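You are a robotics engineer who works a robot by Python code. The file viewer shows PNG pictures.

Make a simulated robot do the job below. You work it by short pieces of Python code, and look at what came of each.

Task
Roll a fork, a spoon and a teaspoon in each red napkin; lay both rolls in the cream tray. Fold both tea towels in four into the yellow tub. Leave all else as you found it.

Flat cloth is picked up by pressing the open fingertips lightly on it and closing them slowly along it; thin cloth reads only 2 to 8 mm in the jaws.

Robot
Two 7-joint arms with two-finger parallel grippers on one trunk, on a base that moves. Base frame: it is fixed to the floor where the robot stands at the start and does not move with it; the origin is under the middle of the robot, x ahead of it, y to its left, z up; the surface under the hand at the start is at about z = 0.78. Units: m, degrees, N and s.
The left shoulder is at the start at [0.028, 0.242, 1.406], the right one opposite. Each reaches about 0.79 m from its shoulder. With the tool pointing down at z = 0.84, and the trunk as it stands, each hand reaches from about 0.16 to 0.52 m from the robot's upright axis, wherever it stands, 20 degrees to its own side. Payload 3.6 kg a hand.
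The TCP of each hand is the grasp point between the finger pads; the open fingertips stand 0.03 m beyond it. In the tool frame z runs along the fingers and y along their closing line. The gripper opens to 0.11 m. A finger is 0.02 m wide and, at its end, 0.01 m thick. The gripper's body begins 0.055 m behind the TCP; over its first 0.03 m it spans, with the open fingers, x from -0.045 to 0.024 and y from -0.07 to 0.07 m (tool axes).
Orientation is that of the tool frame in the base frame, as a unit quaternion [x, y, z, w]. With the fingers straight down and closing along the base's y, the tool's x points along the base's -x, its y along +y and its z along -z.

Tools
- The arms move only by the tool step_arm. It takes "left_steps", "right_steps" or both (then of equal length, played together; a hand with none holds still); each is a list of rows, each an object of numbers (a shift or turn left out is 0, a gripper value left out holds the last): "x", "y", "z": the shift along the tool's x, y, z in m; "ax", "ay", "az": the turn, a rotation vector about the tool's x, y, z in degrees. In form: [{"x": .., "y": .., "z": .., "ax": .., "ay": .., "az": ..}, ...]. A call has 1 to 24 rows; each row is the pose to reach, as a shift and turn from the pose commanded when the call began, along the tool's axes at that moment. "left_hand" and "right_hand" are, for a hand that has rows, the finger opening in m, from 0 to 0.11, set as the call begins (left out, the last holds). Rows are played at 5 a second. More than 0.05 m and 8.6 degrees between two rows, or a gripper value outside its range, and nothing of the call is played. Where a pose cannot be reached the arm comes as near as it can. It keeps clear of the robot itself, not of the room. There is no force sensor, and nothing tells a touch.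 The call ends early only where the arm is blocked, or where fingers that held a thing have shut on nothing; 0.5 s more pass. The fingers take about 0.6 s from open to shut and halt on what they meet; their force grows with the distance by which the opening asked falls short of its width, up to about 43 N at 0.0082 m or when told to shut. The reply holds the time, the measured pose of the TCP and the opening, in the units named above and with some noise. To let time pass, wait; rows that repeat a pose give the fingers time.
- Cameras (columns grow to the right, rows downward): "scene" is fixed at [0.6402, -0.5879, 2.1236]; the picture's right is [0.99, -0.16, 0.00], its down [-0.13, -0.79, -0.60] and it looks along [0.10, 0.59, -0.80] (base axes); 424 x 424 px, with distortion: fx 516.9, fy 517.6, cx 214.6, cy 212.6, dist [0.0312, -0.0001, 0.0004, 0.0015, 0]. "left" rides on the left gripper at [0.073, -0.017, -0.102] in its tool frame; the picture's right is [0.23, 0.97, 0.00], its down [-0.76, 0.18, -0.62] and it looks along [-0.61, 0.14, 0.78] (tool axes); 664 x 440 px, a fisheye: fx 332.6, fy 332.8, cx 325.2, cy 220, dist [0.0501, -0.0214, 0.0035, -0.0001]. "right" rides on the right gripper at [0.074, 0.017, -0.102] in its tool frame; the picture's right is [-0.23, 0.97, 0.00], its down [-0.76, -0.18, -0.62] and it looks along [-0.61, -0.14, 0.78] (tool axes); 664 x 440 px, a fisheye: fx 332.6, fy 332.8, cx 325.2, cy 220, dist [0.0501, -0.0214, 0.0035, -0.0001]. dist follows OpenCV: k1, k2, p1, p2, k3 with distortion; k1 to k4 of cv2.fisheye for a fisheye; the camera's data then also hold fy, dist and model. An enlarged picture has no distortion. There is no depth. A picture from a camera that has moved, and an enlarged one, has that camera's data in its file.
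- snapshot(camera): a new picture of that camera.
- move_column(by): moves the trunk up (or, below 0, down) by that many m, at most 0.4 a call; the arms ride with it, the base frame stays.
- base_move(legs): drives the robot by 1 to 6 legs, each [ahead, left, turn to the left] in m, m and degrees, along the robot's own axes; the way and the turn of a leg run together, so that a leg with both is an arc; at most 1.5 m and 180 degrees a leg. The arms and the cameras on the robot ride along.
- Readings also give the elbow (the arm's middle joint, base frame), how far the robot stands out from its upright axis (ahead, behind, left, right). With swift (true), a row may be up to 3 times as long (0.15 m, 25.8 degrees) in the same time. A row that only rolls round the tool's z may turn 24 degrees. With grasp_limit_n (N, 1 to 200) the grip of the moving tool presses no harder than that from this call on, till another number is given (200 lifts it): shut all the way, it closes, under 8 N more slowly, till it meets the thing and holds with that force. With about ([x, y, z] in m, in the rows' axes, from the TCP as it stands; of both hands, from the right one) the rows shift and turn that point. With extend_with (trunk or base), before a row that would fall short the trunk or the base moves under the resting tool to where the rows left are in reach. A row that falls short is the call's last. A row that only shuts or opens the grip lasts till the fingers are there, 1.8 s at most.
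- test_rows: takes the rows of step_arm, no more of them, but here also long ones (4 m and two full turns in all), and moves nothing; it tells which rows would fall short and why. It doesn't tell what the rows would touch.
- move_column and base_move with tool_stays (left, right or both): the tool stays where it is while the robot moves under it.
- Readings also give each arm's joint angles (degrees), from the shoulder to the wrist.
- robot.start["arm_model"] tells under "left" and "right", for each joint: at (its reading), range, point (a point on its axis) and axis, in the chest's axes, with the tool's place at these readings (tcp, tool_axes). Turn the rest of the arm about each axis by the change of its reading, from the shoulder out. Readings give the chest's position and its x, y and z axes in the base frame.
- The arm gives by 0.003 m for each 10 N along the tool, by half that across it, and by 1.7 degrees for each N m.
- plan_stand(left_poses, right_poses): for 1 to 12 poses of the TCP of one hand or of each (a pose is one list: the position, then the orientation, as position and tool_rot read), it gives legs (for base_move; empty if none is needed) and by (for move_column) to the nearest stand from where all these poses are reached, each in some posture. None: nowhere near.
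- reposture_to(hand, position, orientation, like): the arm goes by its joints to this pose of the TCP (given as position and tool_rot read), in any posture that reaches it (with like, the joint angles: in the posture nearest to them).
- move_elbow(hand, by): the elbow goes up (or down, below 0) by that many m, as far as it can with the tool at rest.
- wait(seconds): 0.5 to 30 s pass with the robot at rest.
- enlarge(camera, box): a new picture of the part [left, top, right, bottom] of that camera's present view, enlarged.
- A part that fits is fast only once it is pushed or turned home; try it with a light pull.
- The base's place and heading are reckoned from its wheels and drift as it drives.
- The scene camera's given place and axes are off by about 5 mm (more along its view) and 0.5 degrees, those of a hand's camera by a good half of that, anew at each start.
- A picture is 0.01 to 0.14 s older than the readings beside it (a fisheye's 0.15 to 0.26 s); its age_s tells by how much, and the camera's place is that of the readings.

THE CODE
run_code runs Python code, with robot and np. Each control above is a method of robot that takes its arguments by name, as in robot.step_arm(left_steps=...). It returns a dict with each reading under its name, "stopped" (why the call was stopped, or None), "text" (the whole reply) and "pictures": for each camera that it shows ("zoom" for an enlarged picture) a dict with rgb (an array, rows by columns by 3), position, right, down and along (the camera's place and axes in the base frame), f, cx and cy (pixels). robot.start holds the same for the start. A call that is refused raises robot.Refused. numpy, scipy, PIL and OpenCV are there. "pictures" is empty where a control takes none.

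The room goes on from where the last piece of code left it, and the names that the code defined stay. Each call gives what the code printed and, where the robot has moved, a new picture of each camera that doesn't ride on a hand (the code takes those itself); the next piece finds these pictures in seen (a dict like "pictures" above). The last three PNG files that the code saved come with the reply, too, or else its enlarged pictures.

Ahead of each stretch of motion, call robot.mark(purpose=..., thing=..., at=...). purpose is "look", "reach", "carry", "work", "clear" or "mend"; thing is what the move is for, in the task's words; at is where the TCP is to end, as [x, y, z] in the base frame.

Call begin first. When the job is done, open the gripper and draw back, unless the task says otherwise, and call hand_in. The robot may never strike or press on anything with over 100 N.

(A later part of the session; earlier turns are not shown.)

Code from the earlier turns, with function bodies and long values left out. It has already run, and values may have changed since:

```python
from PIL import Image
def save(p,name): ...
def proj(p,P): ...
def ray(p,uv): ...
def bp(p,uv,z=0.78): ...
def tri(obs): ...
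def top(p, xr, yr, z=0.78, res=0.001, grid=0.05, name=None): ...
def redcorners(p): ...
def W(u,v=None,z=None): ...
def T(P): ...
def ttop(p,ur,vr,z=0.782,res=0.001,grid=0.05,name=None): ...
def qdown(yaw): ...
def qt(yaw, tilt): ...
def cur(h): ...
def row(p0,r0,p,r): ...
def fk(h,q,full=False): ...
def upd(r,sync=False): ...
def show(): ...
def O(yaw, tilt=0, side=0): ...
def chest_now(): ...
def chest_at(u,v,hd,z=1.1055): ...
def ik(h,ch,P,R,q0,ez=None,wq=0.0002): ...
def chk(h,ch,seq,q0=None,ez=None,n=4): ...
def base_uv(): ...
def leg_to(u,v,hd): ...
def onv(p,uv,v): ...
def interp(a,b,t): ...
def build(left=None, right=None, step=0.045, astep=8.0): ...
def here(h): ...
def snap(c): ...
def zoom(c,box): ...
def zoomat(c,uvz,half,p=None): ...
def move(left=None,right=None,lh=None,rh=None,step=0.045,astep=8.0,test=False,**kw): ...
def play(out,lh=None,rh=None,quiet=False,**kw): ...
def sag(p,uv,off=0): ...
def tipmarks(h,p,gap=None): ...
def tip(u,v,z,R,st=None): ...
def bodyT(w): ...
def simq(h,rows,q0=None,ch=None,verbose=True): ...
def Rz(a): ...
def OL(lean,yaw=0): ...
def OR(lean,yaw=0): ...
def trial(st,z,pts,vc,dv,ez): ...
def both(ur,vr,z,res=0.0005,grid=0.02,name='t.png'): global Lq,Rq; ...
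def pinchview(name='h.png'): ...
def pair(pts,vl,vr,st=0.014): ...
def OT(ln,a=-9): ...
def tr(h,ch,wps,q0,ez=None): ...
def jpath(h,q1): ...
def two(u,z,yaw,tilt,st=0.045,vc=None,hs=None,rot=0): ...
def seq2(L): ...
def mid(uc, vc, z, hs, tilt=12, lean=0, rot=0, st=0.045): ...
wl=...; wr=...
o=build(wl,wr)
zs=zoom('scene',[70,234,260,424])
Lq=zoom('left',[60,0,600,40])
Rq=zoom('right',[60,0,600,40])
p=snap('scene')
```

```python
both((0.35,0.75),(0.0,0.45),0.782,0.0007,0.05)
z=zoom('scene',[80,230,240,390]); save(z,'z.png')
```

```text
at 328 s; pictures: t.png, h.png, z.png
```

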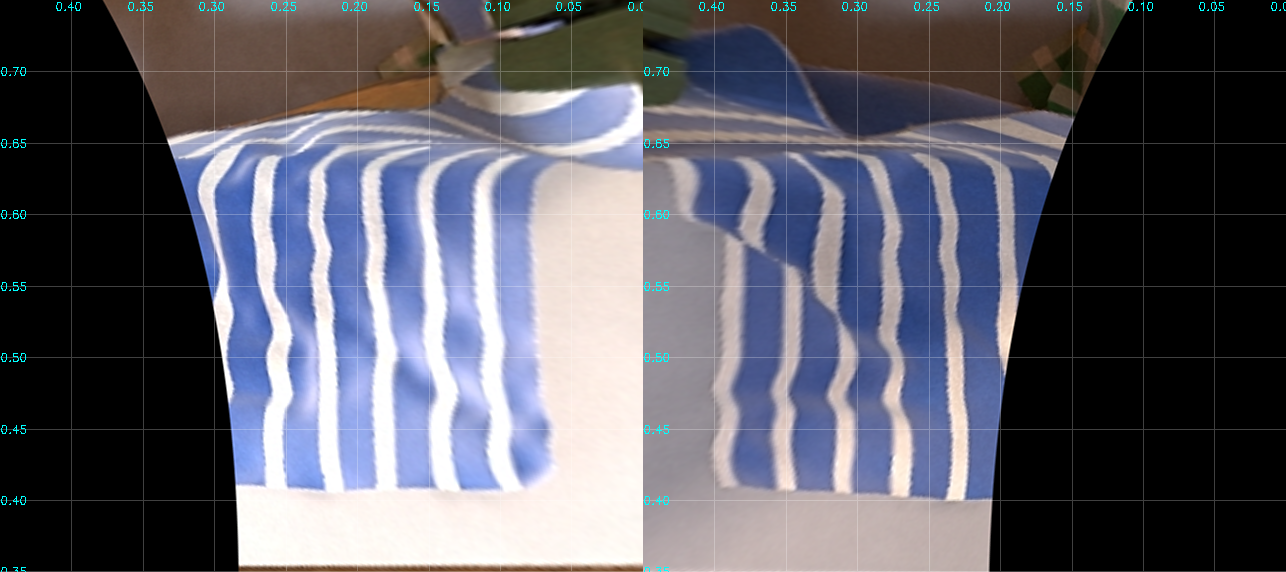

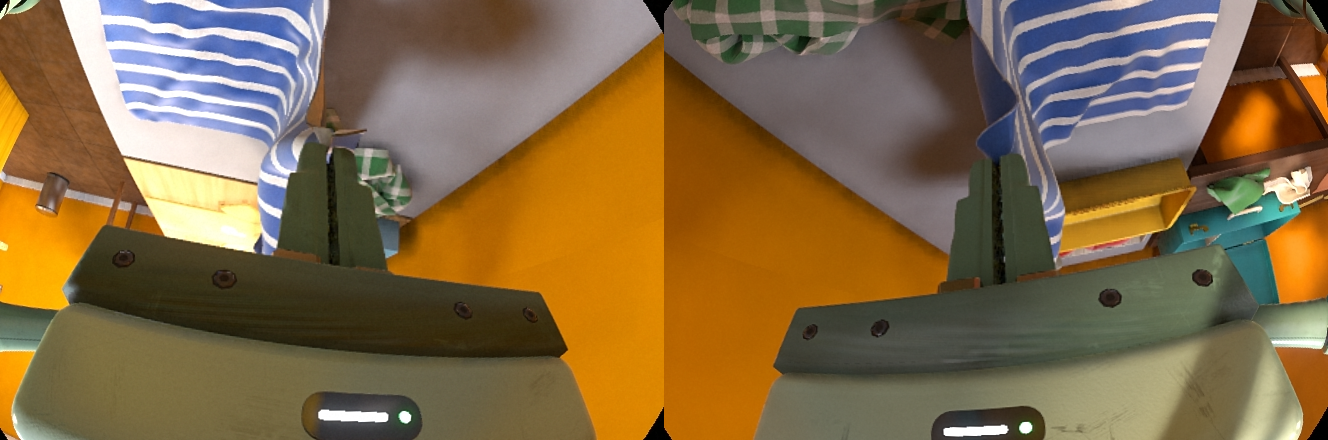

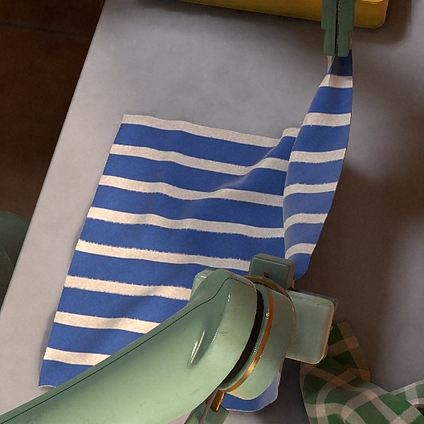

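```python
def two2(u,z,tilt,lean,vc,hs,st=0.035,yaw=90):
    return tip(u,vc+hs,z,O(-yaw,tilt,lean),st),tip(u,vc-hs,z,O(yaw,tilt,-lean),st)
L=[two2(0.643,0.967,24,5,0.232,0.132,yaw=87),two2(0.585,0.956,16,12,0.226,0.133),two2(0.525,0.923,8,20,0.225,0.134),two2(0.480,0.874,2,27,0.225,0.134)]
L2=L+[two2(0.455,0.83,0,32,0.225,0.134),two2(0.442,0.797,0,35,0.225,0.134),two2(0.425,0.803,0,35,0.225,0.134),two2(0.40,0.818,0,35,0.225,0.134)]
l,r=seq2(L2)
move(l,r,test=True)
out=build(l,r)
for h in out: simq(h,out[h])
```

```text
14 rows; every row is in reach
left pred q [  46.   35.  -89.  140.   51. -132.   48.] elbow [0.296 0.645 0.959] lowest [0.296 0.645 0.959] err 0.000
right pred q [  43.   46.  -86.  143.   43. -121.   40.] elbow [ 0.273 -0.195  0.981] lowest [ 0.273 -0.195  0.981] err 0.005
at 328 s; pictures: scene
```

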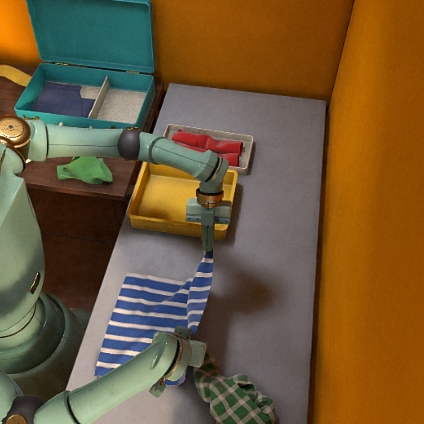

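```python
robot.mark(purpose='work',thing='blue tea towel',at=W(0.44,0.225,0.82).tolist())
l,r=seq2(L)
move(l,r)
both((0.35,0.75),(0.0,0.45),0.782,0.0007,0.05)
z=zoom('scene',[70,230,230,390]); save(z,'z.png')
```

```text
t 330.5 stopped None base uv [0.059 0.249] hd 0.7 chest [0.116 0.249 1.18 ]
left uvz [0.467  0.36   0.9001] err [ 0.6  0.1 -0.6] 0.3 gap 0.0015 elb [0.355 0.651 1.026] q [63.3, 35.7, -77.7, 132.2, 77.3, -121.9, 37.8]
right uvz [0.4663 0.0897 0.9012] err [-0.1 -0.4  0.5] 0.4 gap 0.002 elb [ 0.337 -0.202  1.058] q [66.8, 47.5, -80.8, 136.6, 74.1, -111.2, 31.9]
at 331 s; pictures: scene, t.png, h.png, z.png
```

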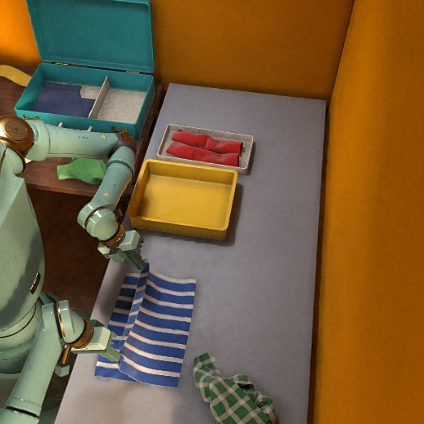

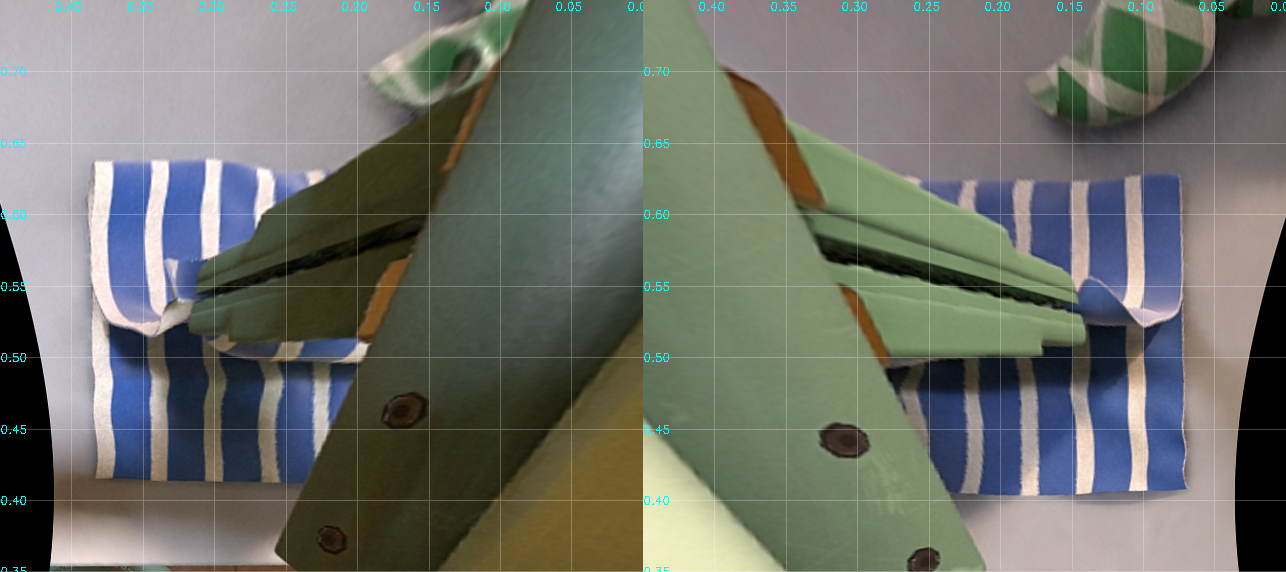

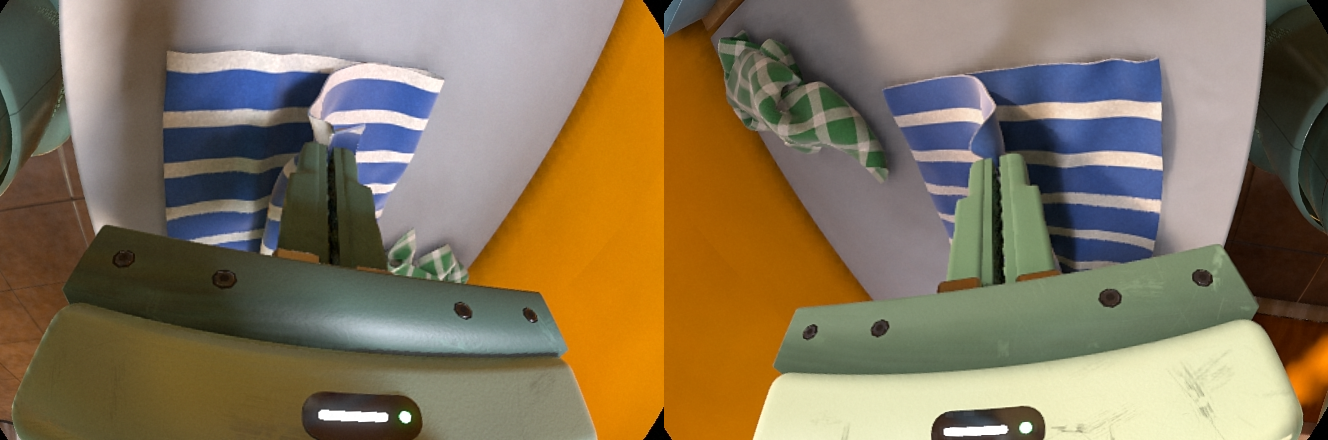

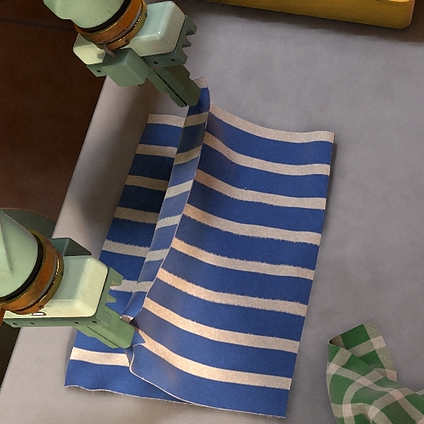

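```python
l,r=seq2([two2(0.456,0.832,0,32,0.225,0.134,0.025),two2(0.444,0.797,0,35,0.225,0.134,0.02)])
move(l,r)
both((0.35,0.75),(0.0,0.45),0.784,0.0007,0.05)
z=zoom('scene',[70,230,230,390]); save(z,'z.png')
```

```text
t 332.0 stopped None base uv [0.059 0.249] hd 0.7 chest [0.115 0.249 1.181]
left uvz [0.4266 0.3592 0.8212] err [-0.2  0.2 -0.4] 0.2 gap 0.0015 elb [0.313 0.648 0.976] q [50.6, 35.4, -89.5, 131.1, 46.5, -117.4, 39.3]
right uvz [0.4255 0.0912 0.8222] err [-1.3  0.2  0.6] 0.4 gap 0.002 elb [ 0.302 -0.196  1.006] q [52.7, 46.0, -91.8, 135.5, 42.9, -109.2, 36.5]
at 332 s; pictures: scene, t.png, h.png, z.png
```

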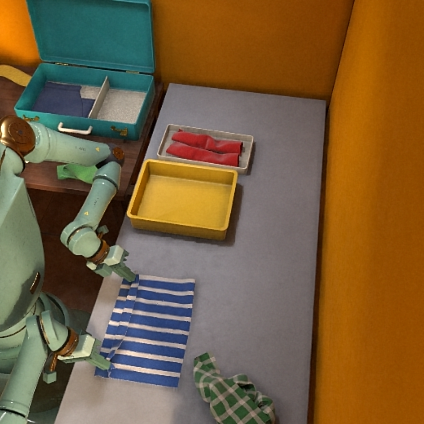

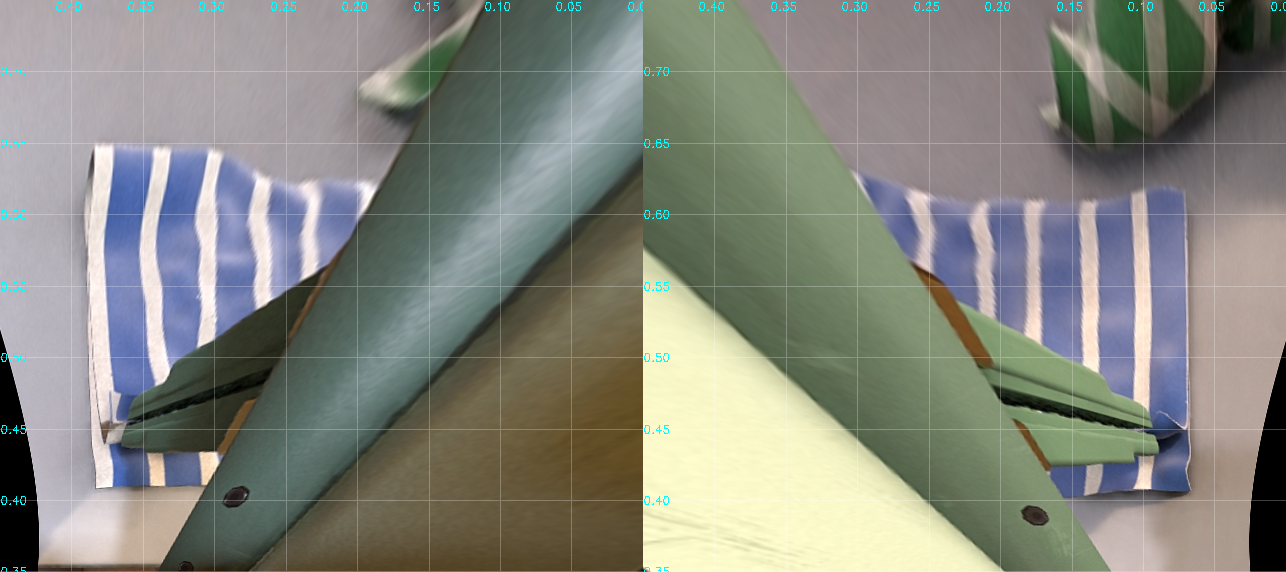

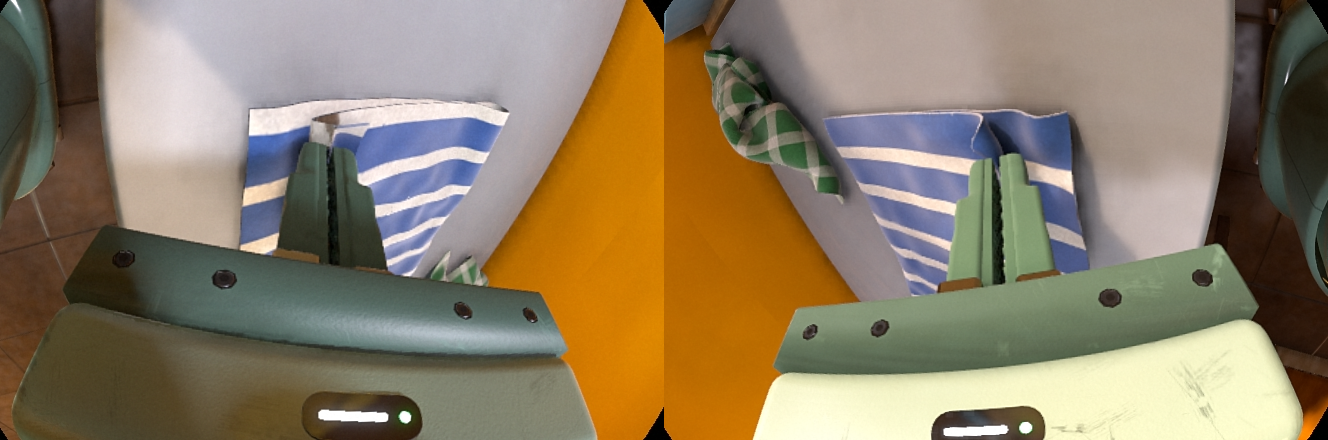

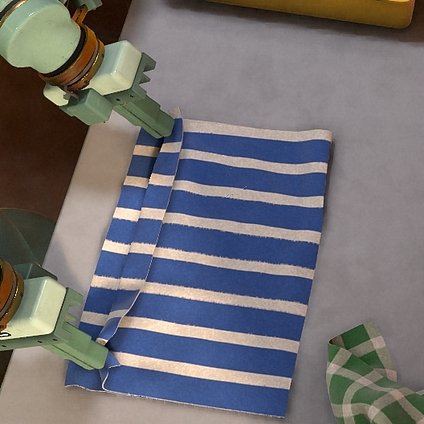

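```python
z=zoom('scene',[85,265,165,345]); z2=zoom('scene',[75,310,155,390])
Image.fromarray(np.hstack([z['rgb'],z2['rgb']])).resize((1696,848),Image.LANCZOS).save('z.png')
a=zoom('left',[230,80,430,280]); b=zoom('right',[230,80,430,280])
Image.fromarray(np.hstack([a['rgb'],b['rgb']])).save('h.png')
```

```text
at 332 s; pictures: z.png, h.png
```

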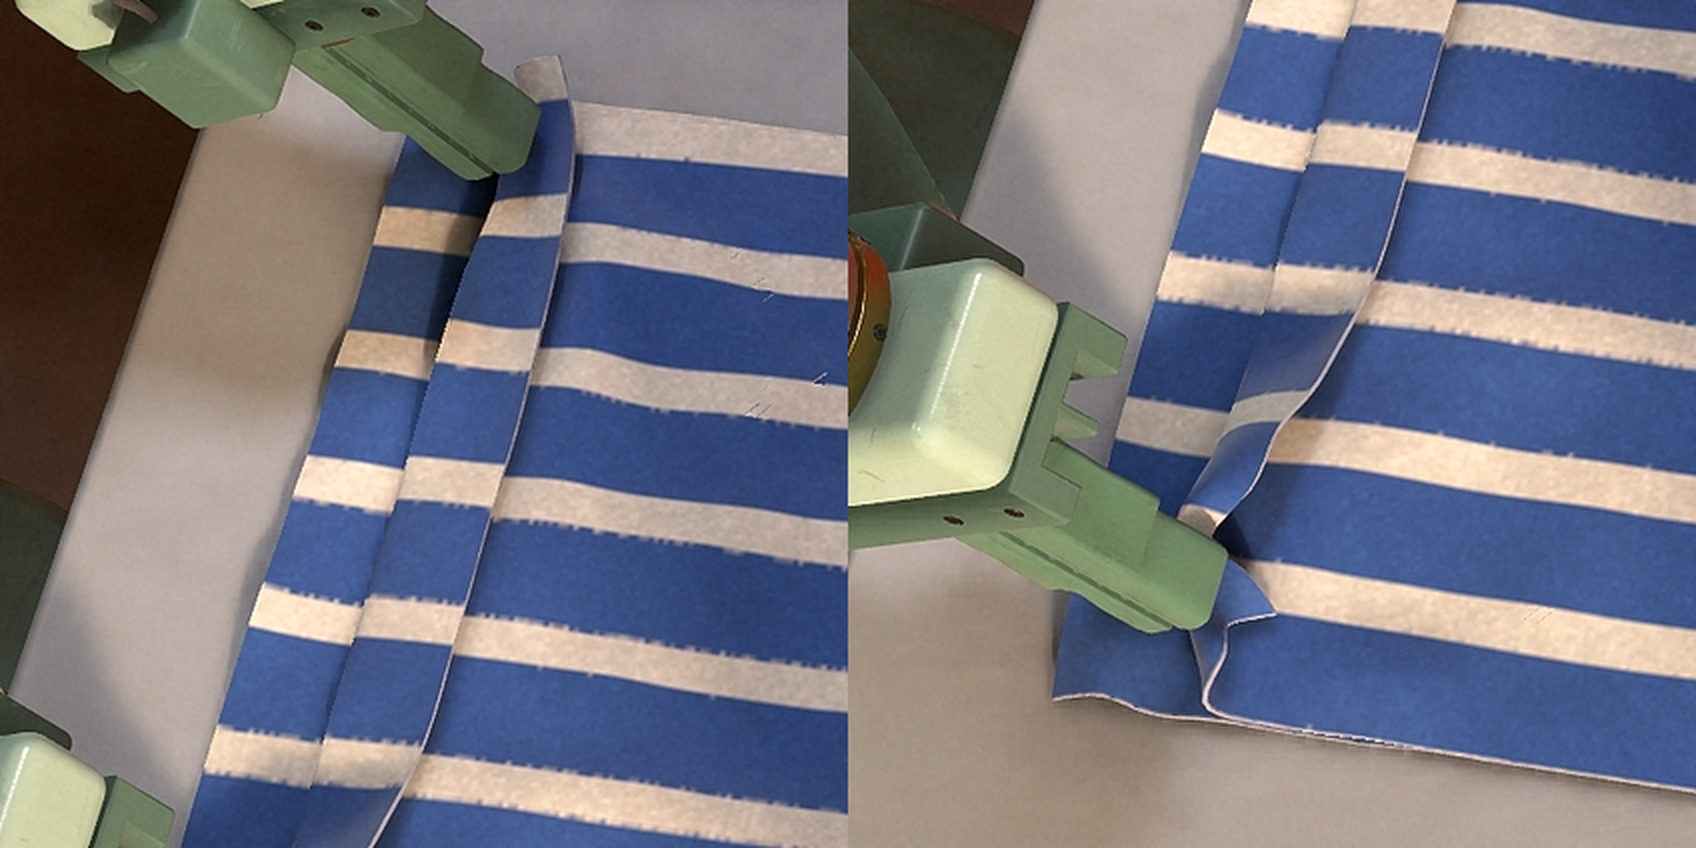

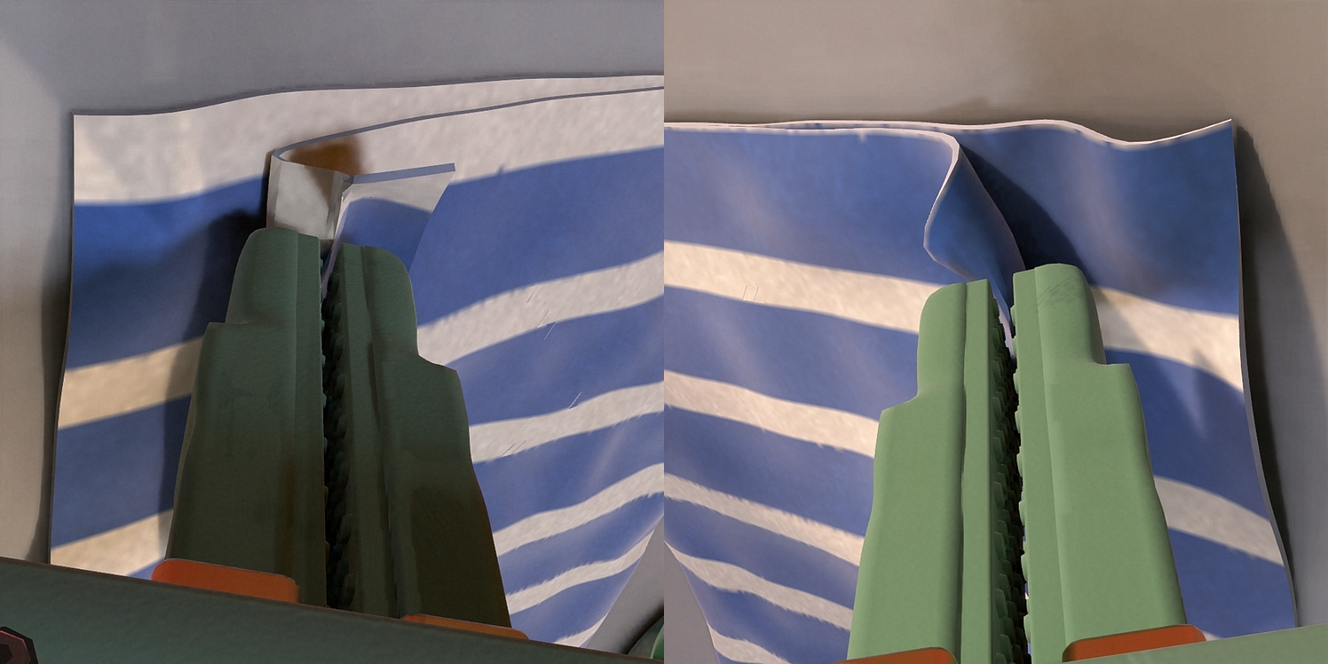

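```python
robot.mark(purpose='clear',thing='blue tea towel',at=W(0.385,0.225,0.85).tolist())
l,r=seq2([two2(0.443,0.7972,0,35,0.225,0.134,0.02),two2(0.441,0.7975,0,35,0.225,0.134,0.02),two2(0.426,0.800,0,35,0.225,0.134,0.009),two2(0.402,0.814,0,33,0.225,0.134,0.011)])
move(l,r,lh=0.014,rh=0.014,grasp_limit_n=30)
both((0.35,0.75),(0.0,0.45),0.784,0.0007,0.05)
z=zoom('scene',[70,230,230,390]); Image.fromarray(z['rgb']).resize((848,848),Image.LANCZOS).save('z.png')
```

```text
t 334.9 stopped None base uv [0.059 0.249] hd 0.7 chest [0.115 0.249 1.181]
left uvz [0.3862 0.36   0.8389] err [ 0.5  1.  -0.3] 0.4 gap 0.0136 elb [0.295 0.647 0.96 ] q [45.5, 34.9, -87.4, 138.7, 52.3, -130.4, 45.8]
right uvz [0.386  0.0921 0.839 ] err [ 0.3  1.1 -0.2] 0.2 gap 0.0141 elb [ 0.289 -0.197  0.996] q [48.6, 46.3, -90.8, 143.1, 46.7, -119.5, 42.2]
at 335 s; pictures: scene, t.png, h.png, z.png
```

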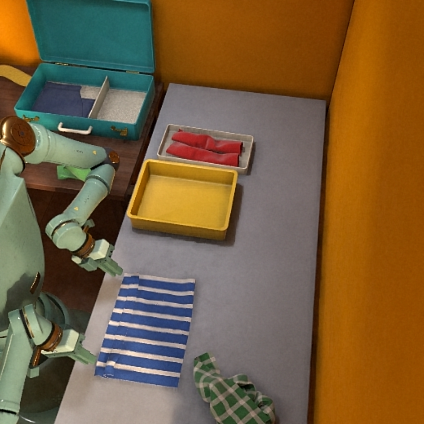

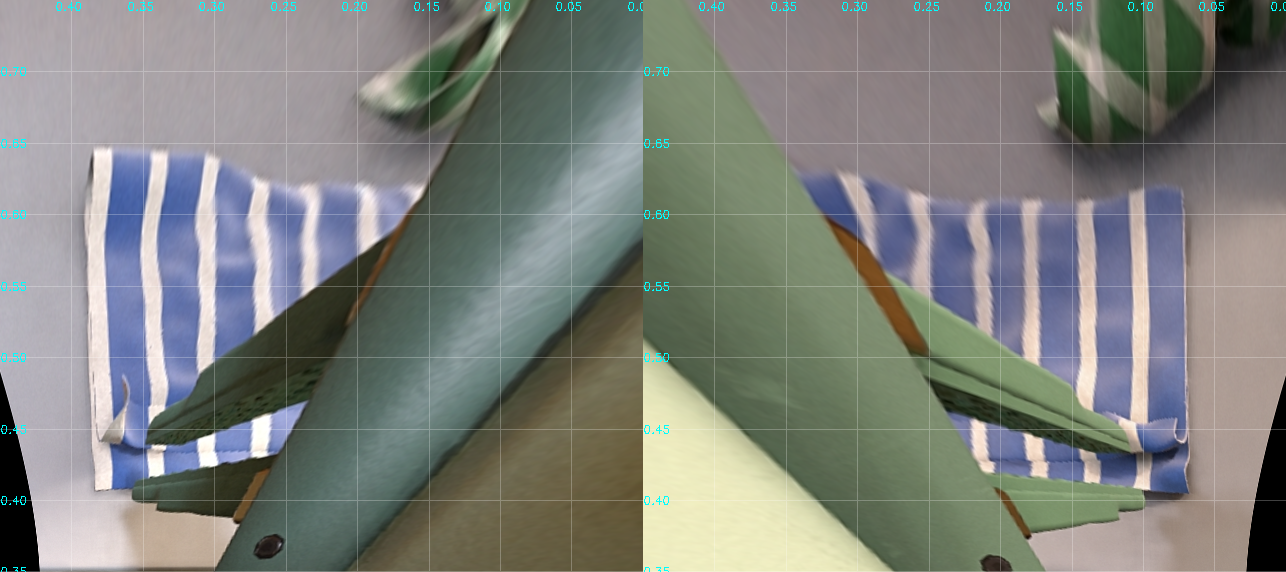

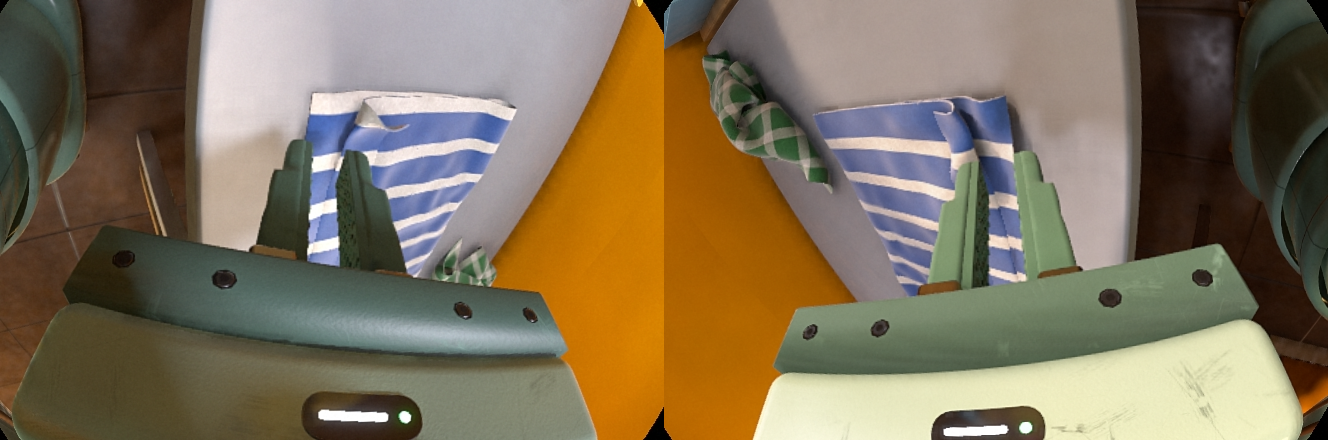

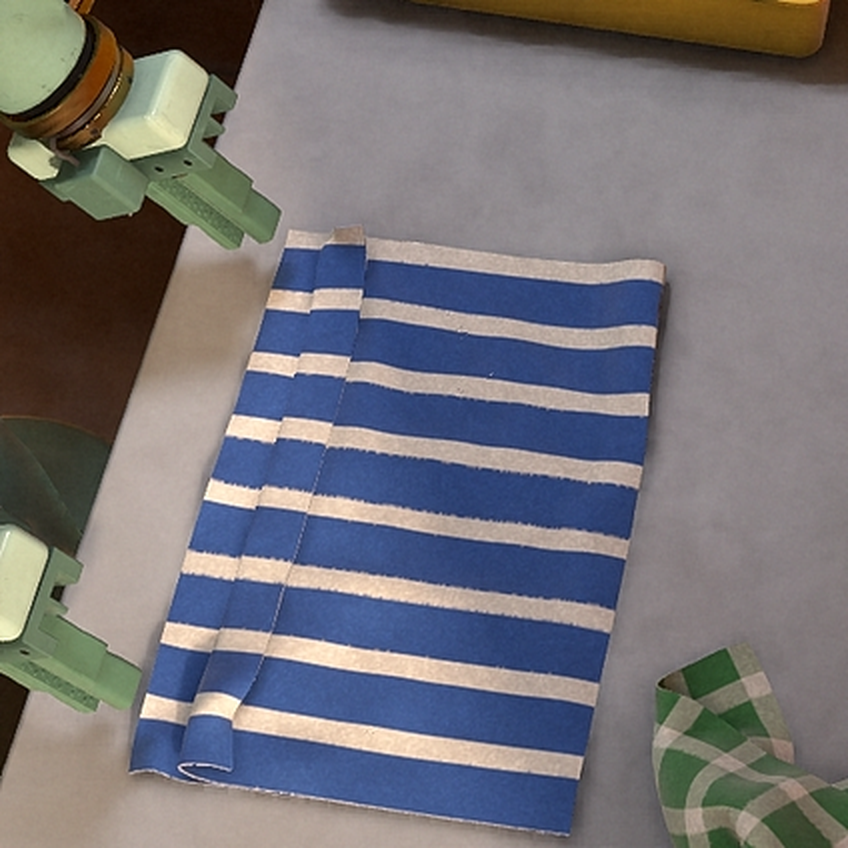

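```python
a=zoom('left',[290,60,450,220]); b=zoom('right',[220,60,380,220])
Image.fromarray(np.hstack([a['rgb'],b['rgb']])).save('h.png')
z=zoom('scene',[105,255,165,315]); z2=zoom('scene',[80,335,140,395])
Image.fromarray(np.hstack([z['rgb'],z2['rgb']])).resize((1696,848),Image.LANCZOS).save('z.png')
print(a['rgb'].shape)
```

```text
(664, 664, 3)
at 335 s; pictures: h.png, z.png
```

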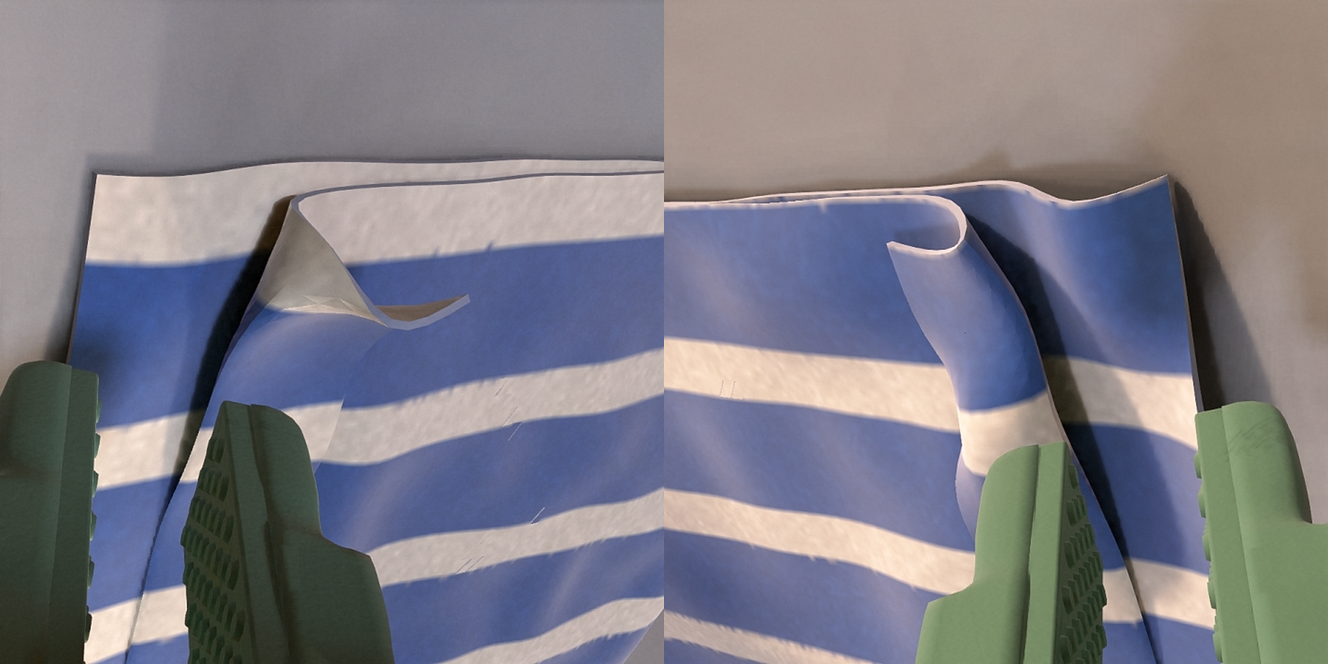

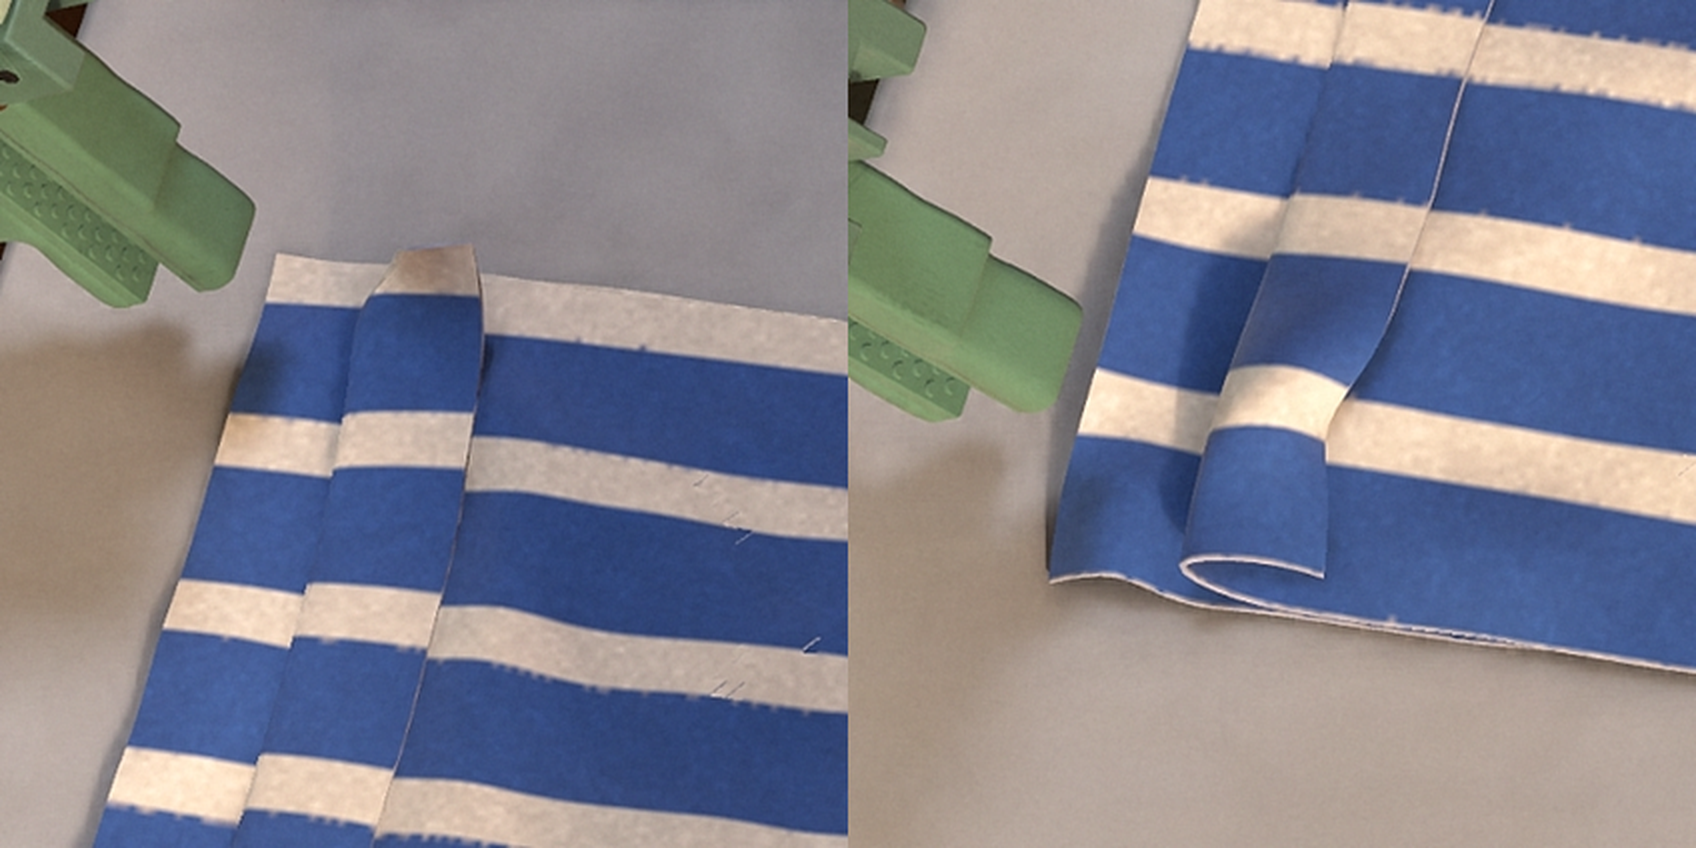

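```python
def tt(lst):
    r=tri(lst); P=r[0] if isinstance(r,tuple) else r
    return T(P).round(4)
print('L flap corner',tt([(a,(467,298)),(z,(472/2,245/2))]))
print('L lower corner',tt([(a,(97,175)),(z,(275/2,254/2))]))
print('L flap edge stripe2',tt([(a,(342,402)),(z,(473/2,412/2))]))
print('R flap corner',tt([(b,(889-664,243)),(z2,((1323-848)/2,577/2))]))
print('R lower corner',tt([(b,(1167-664,177)),(z2,((1050-848)/2,582/2))]))
print('R flap edge stripe',tt([(b,(958-664,408)),(z2,((1327-848)/2,440/2))]))
print('R fold',tt([(b,(966-664,225)),(z2,((1182-848)/2,565/2))]))
```

```text
L flap corner [0.4519 0.3728 0.808 ]
L lower corner [0.4053 0.3783 0.7807]
L flap edge stripe2 [0.4575 0.3449 0.7879]
R flap corner [0.4567 0.0734 0.7831]
R lower corner [0.4064 0.0651 0.7806]
R flap edge stripe [0.4503 0.0981 0.7867]
R fold [0.4326 0.0679 0.7912]
at 335 s; pictures: none, as the robot has not moved
```

```python
robot.mark(purpose='mend',thing='blue tea towel hem',at=W(0.405,0.225,0.83).tolist())
def fl(u,z,lean,vl,vr,st): return tip(u,vl,z,OL(lean),st),tip(u,vr,z+0.0005,OR(lean),st)
L=[fl(0.43,0.835,20,0.364,0.087,0.035),fl(0.475,0.826,8,0.367,0.085,0.035),fl(0.488,0.797,0,0.367,0.084,0.02),fl(0.484,0.7872,0,0.367,0.084,0.012),
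   fl(0.445,0.787,0,0.364,0.086,0.013),fl(0.412,0.7875,0,0.358,0.09,0.013),fl(0.398,0.80,0,0.356,0.092,0.015),fl(0.40,0.825,0,0.356,0.092,0.03)]
l,r=seq2(L)
out=build(l,r)
for h in out: simq(h,out[h])
move(l,r)
both((0.35,0.75),(0.0,0.45),0.784,0.0007,0.05)
z=zoom('scene',[70,230,230,390]); Image.fromarray(z['rgb']).resize((848,848),Image.LANCZOS).save('z.png')
```

```text
left pred q [  59.   33.  -76.  126.  102. -126.   39.] elbow [0.35  0.638 1.007] lowest [0.314 0.647 0.976] err 0.000
right pred q [  64.   45.  -81.  130.   99. -114.   30.] elbow [ 0.338 -0.191  1.043] lowest [ 0.305 -0.2    1.015] err 0.000
t 338.8 stopped None base uv [0.059 0.249] hd 0.7 chest [0.115 0.249 1.181]
left uvz [0.3999 0.3569 0.855 ] err [-0.1  0.9  0. ] 0.3 gap 0.0136 elb [0.351 0.64  1.011] q [60.2, 33.4, -77.4, 125.7, 101.4, -124.3, 38.7]
right uvz [0.3996 0.0924 0.856 ] err [-0.4  0.4  0.5] 0.3 gap 0.0141 elb [ 0.339 -0.191  1.046] q [64.5, 44.7, -81.6, 130.1, 98.8, -113.8, 31.0]
at 339 s; pictures: scene, t.png, h.png, z.png
```

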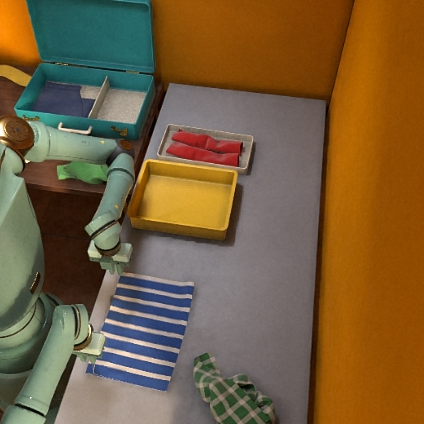

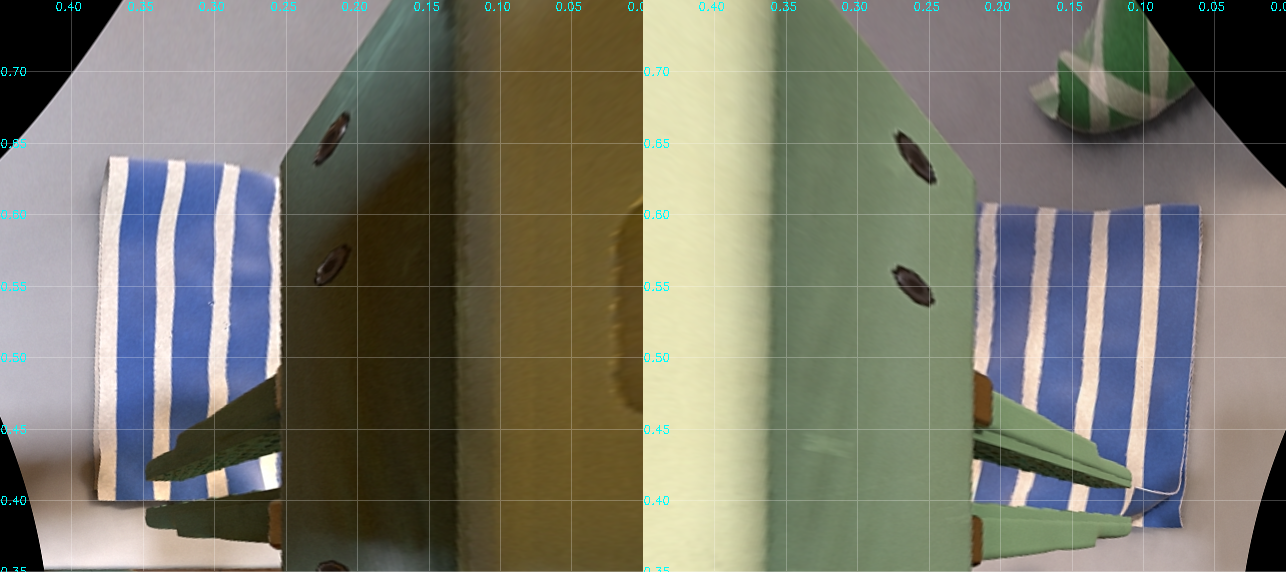

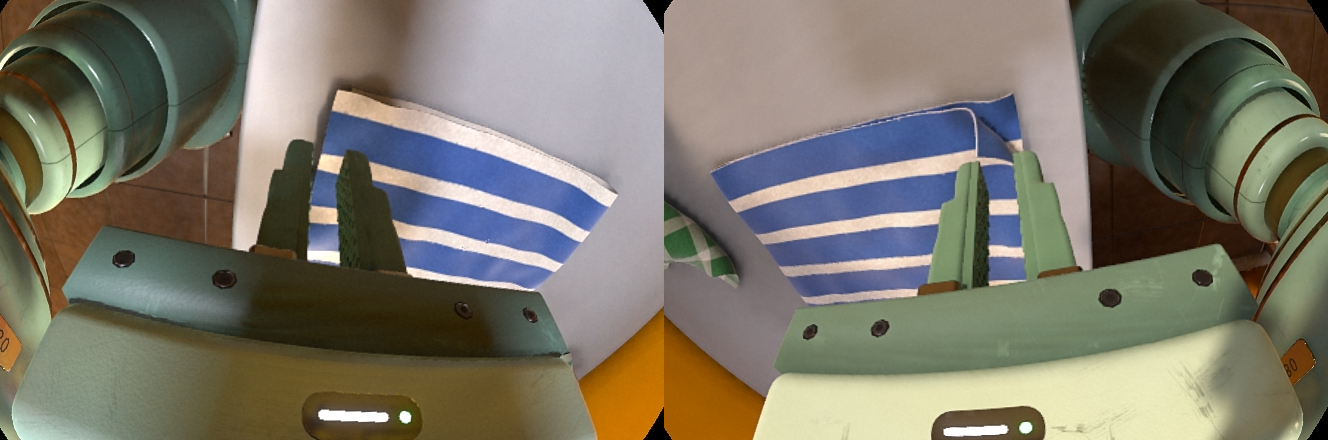

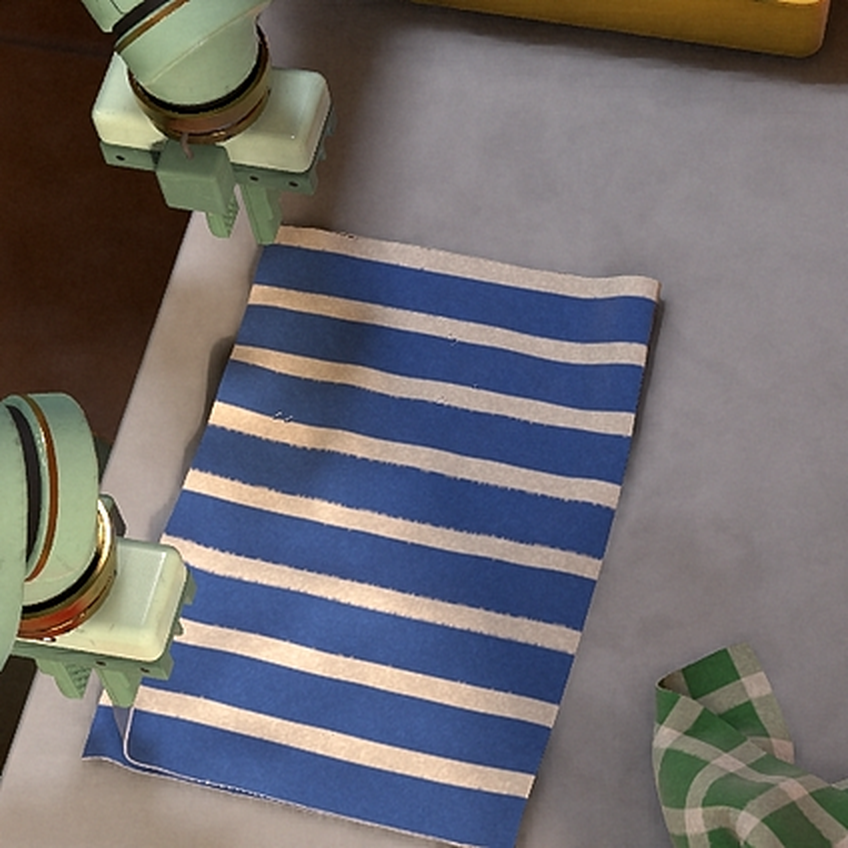

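```python
b=zoom('right',[240,70,400,230]); z2=zoom('scene',[70,330,130,390])
Image.fromarray(np.hstack([b['rgb'],np.array(Image.fromarray(z2['rgb']).resize((664,664),Image.LANCZOS))])).save('h.png')
```

```text
at 339 s; pictures: h.png
```

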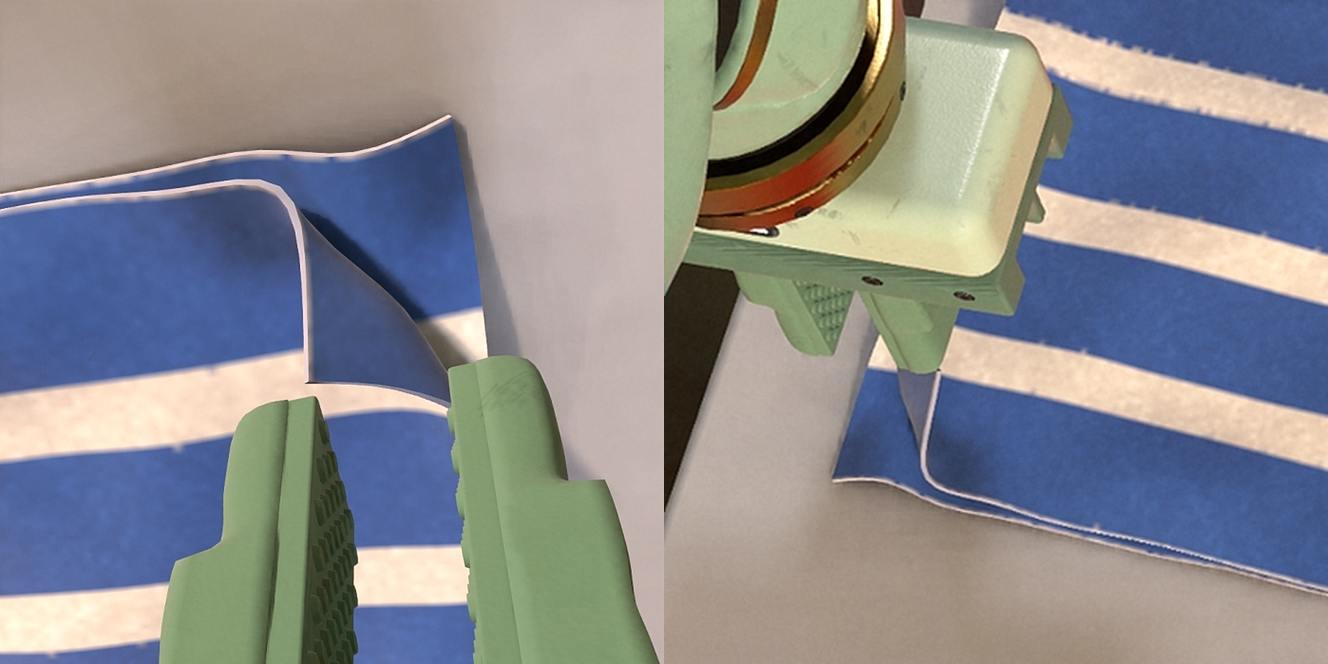

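```python
p=snap('scene'); z=zoom('scene',[70,245,220,395])
ttop(z,(0.35,0.68),(0.02,0.42),0.784,0.0005,0.02,'t.png')
for h in('left','right'): print(h,[j['range'] for j in robot.start['arm_model'][h]['joints']] if 'joints' in robot.start['arm_model'][h] else robot.start['arm_model'][h].keys())
L=[(tip(0.41,0.31,0.85,O(-50,6)),tip(0.48,0.12,0.86,O(130,6))),mid(0.5065,0.219,0.83,0.0785,12,0,-3),mid(0.5065,0.219,0.783,0.0785,12,0,-3)]
l,r=seq2(L)
move(l,r,test=True)
out=build(l,r)
for h in out: simq(h,out[h])
```

```text
left dict_keys(['at', 'range', 'point', 'axis', 'slides', 'tcp', 'tool_axes'])
right dict_keys(['at', 'range', 'point', 'axis', 'slides', 'tcp', 'tool_axes'])
14 rows; every row is in reach
left pred q [  61.    9.  -89.  106.   81. -118.  130.] elbow [0.381 0.515 0.989] lowest [0.381 0.515 0.989] err 0.000
right pred q [  68.    2.  -66.   52.  101. -117.  -93.] elbow [0.411 0.026 1.03 ] lowest [0.411 0.026 1.03 ] err 0.000
at 339 s; pictures: scene, t.png
```

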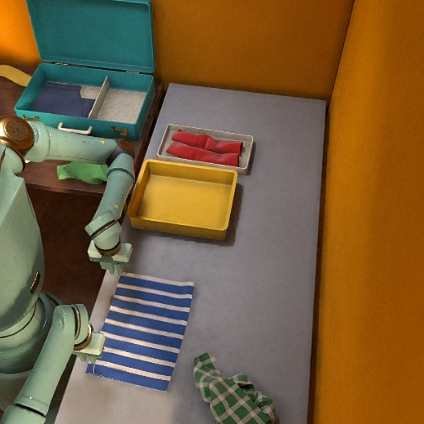

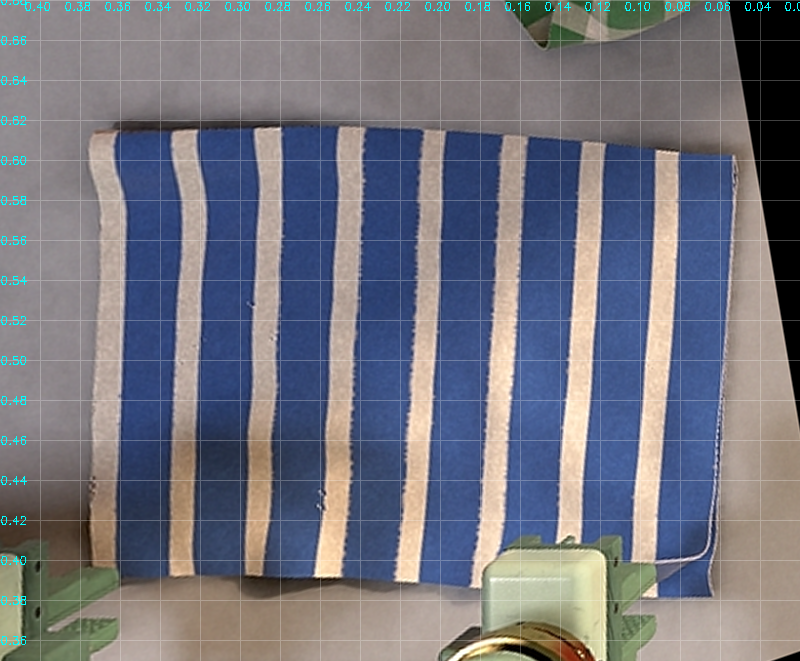

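```python
print(robot.start['arm_model']['left']['range'],robot.start['arm_model']['right']['range'])
robot.mark(purpose='reach',thing='blue tea towel',at=W(0.5075,0.22,0.81).tolist())
L=[(tip(0.41,0.31,0.845,O(-50,5)),tip(0.49,0.12,0.855,O(130,5))),mid(0.5075,0.22,0.812,0.0825,8,0,-3.5)]
l,r=seq2(L)
move(l,r,lh=0.08,rh=0.08)
both((0.35,0.68),(0.04,0.40),0.784,0.0005,0.02)
```

```text
[[-66.0, 170.0], [-23.0, 147.0], [-147.0, 147.0], [2.0, 144.0], [-164.0, 164.0], [-164.0, 164.0], [-172.0, 172.0]] [[-66.0, 170.0], [-23.0, 147.0], [-147.0, 147.0], [2.0, 144.0], [-164.0, 164.0], [-164.0, 164.0], [-172.0, 172.0]]
t 341.6 stopped None base uv [0.059 0.249] hd 0.7 chest [0.115 0.249 1.181]
left uvz [0.4209 0.2255 0.8416] err [-0.1  0.2 -0.1] 0.2 gap 0.0797 elb [0.393 0.515 1.005] q [64.9, 9.6, -85.9, 108.2, 91.1, -121.4, 131.9]
right uvz [0.5941 0.2146 0.8418] err [ 0.1 -0.1  0.1] 0.3 gap 0.0801 elb [0.416 0.009 1.037] q [70.0, 4.9, -66.9, 60.9, 102.5, -119.6, -85.6]
at 342 s; pictures: scene, t.png, h.png
```

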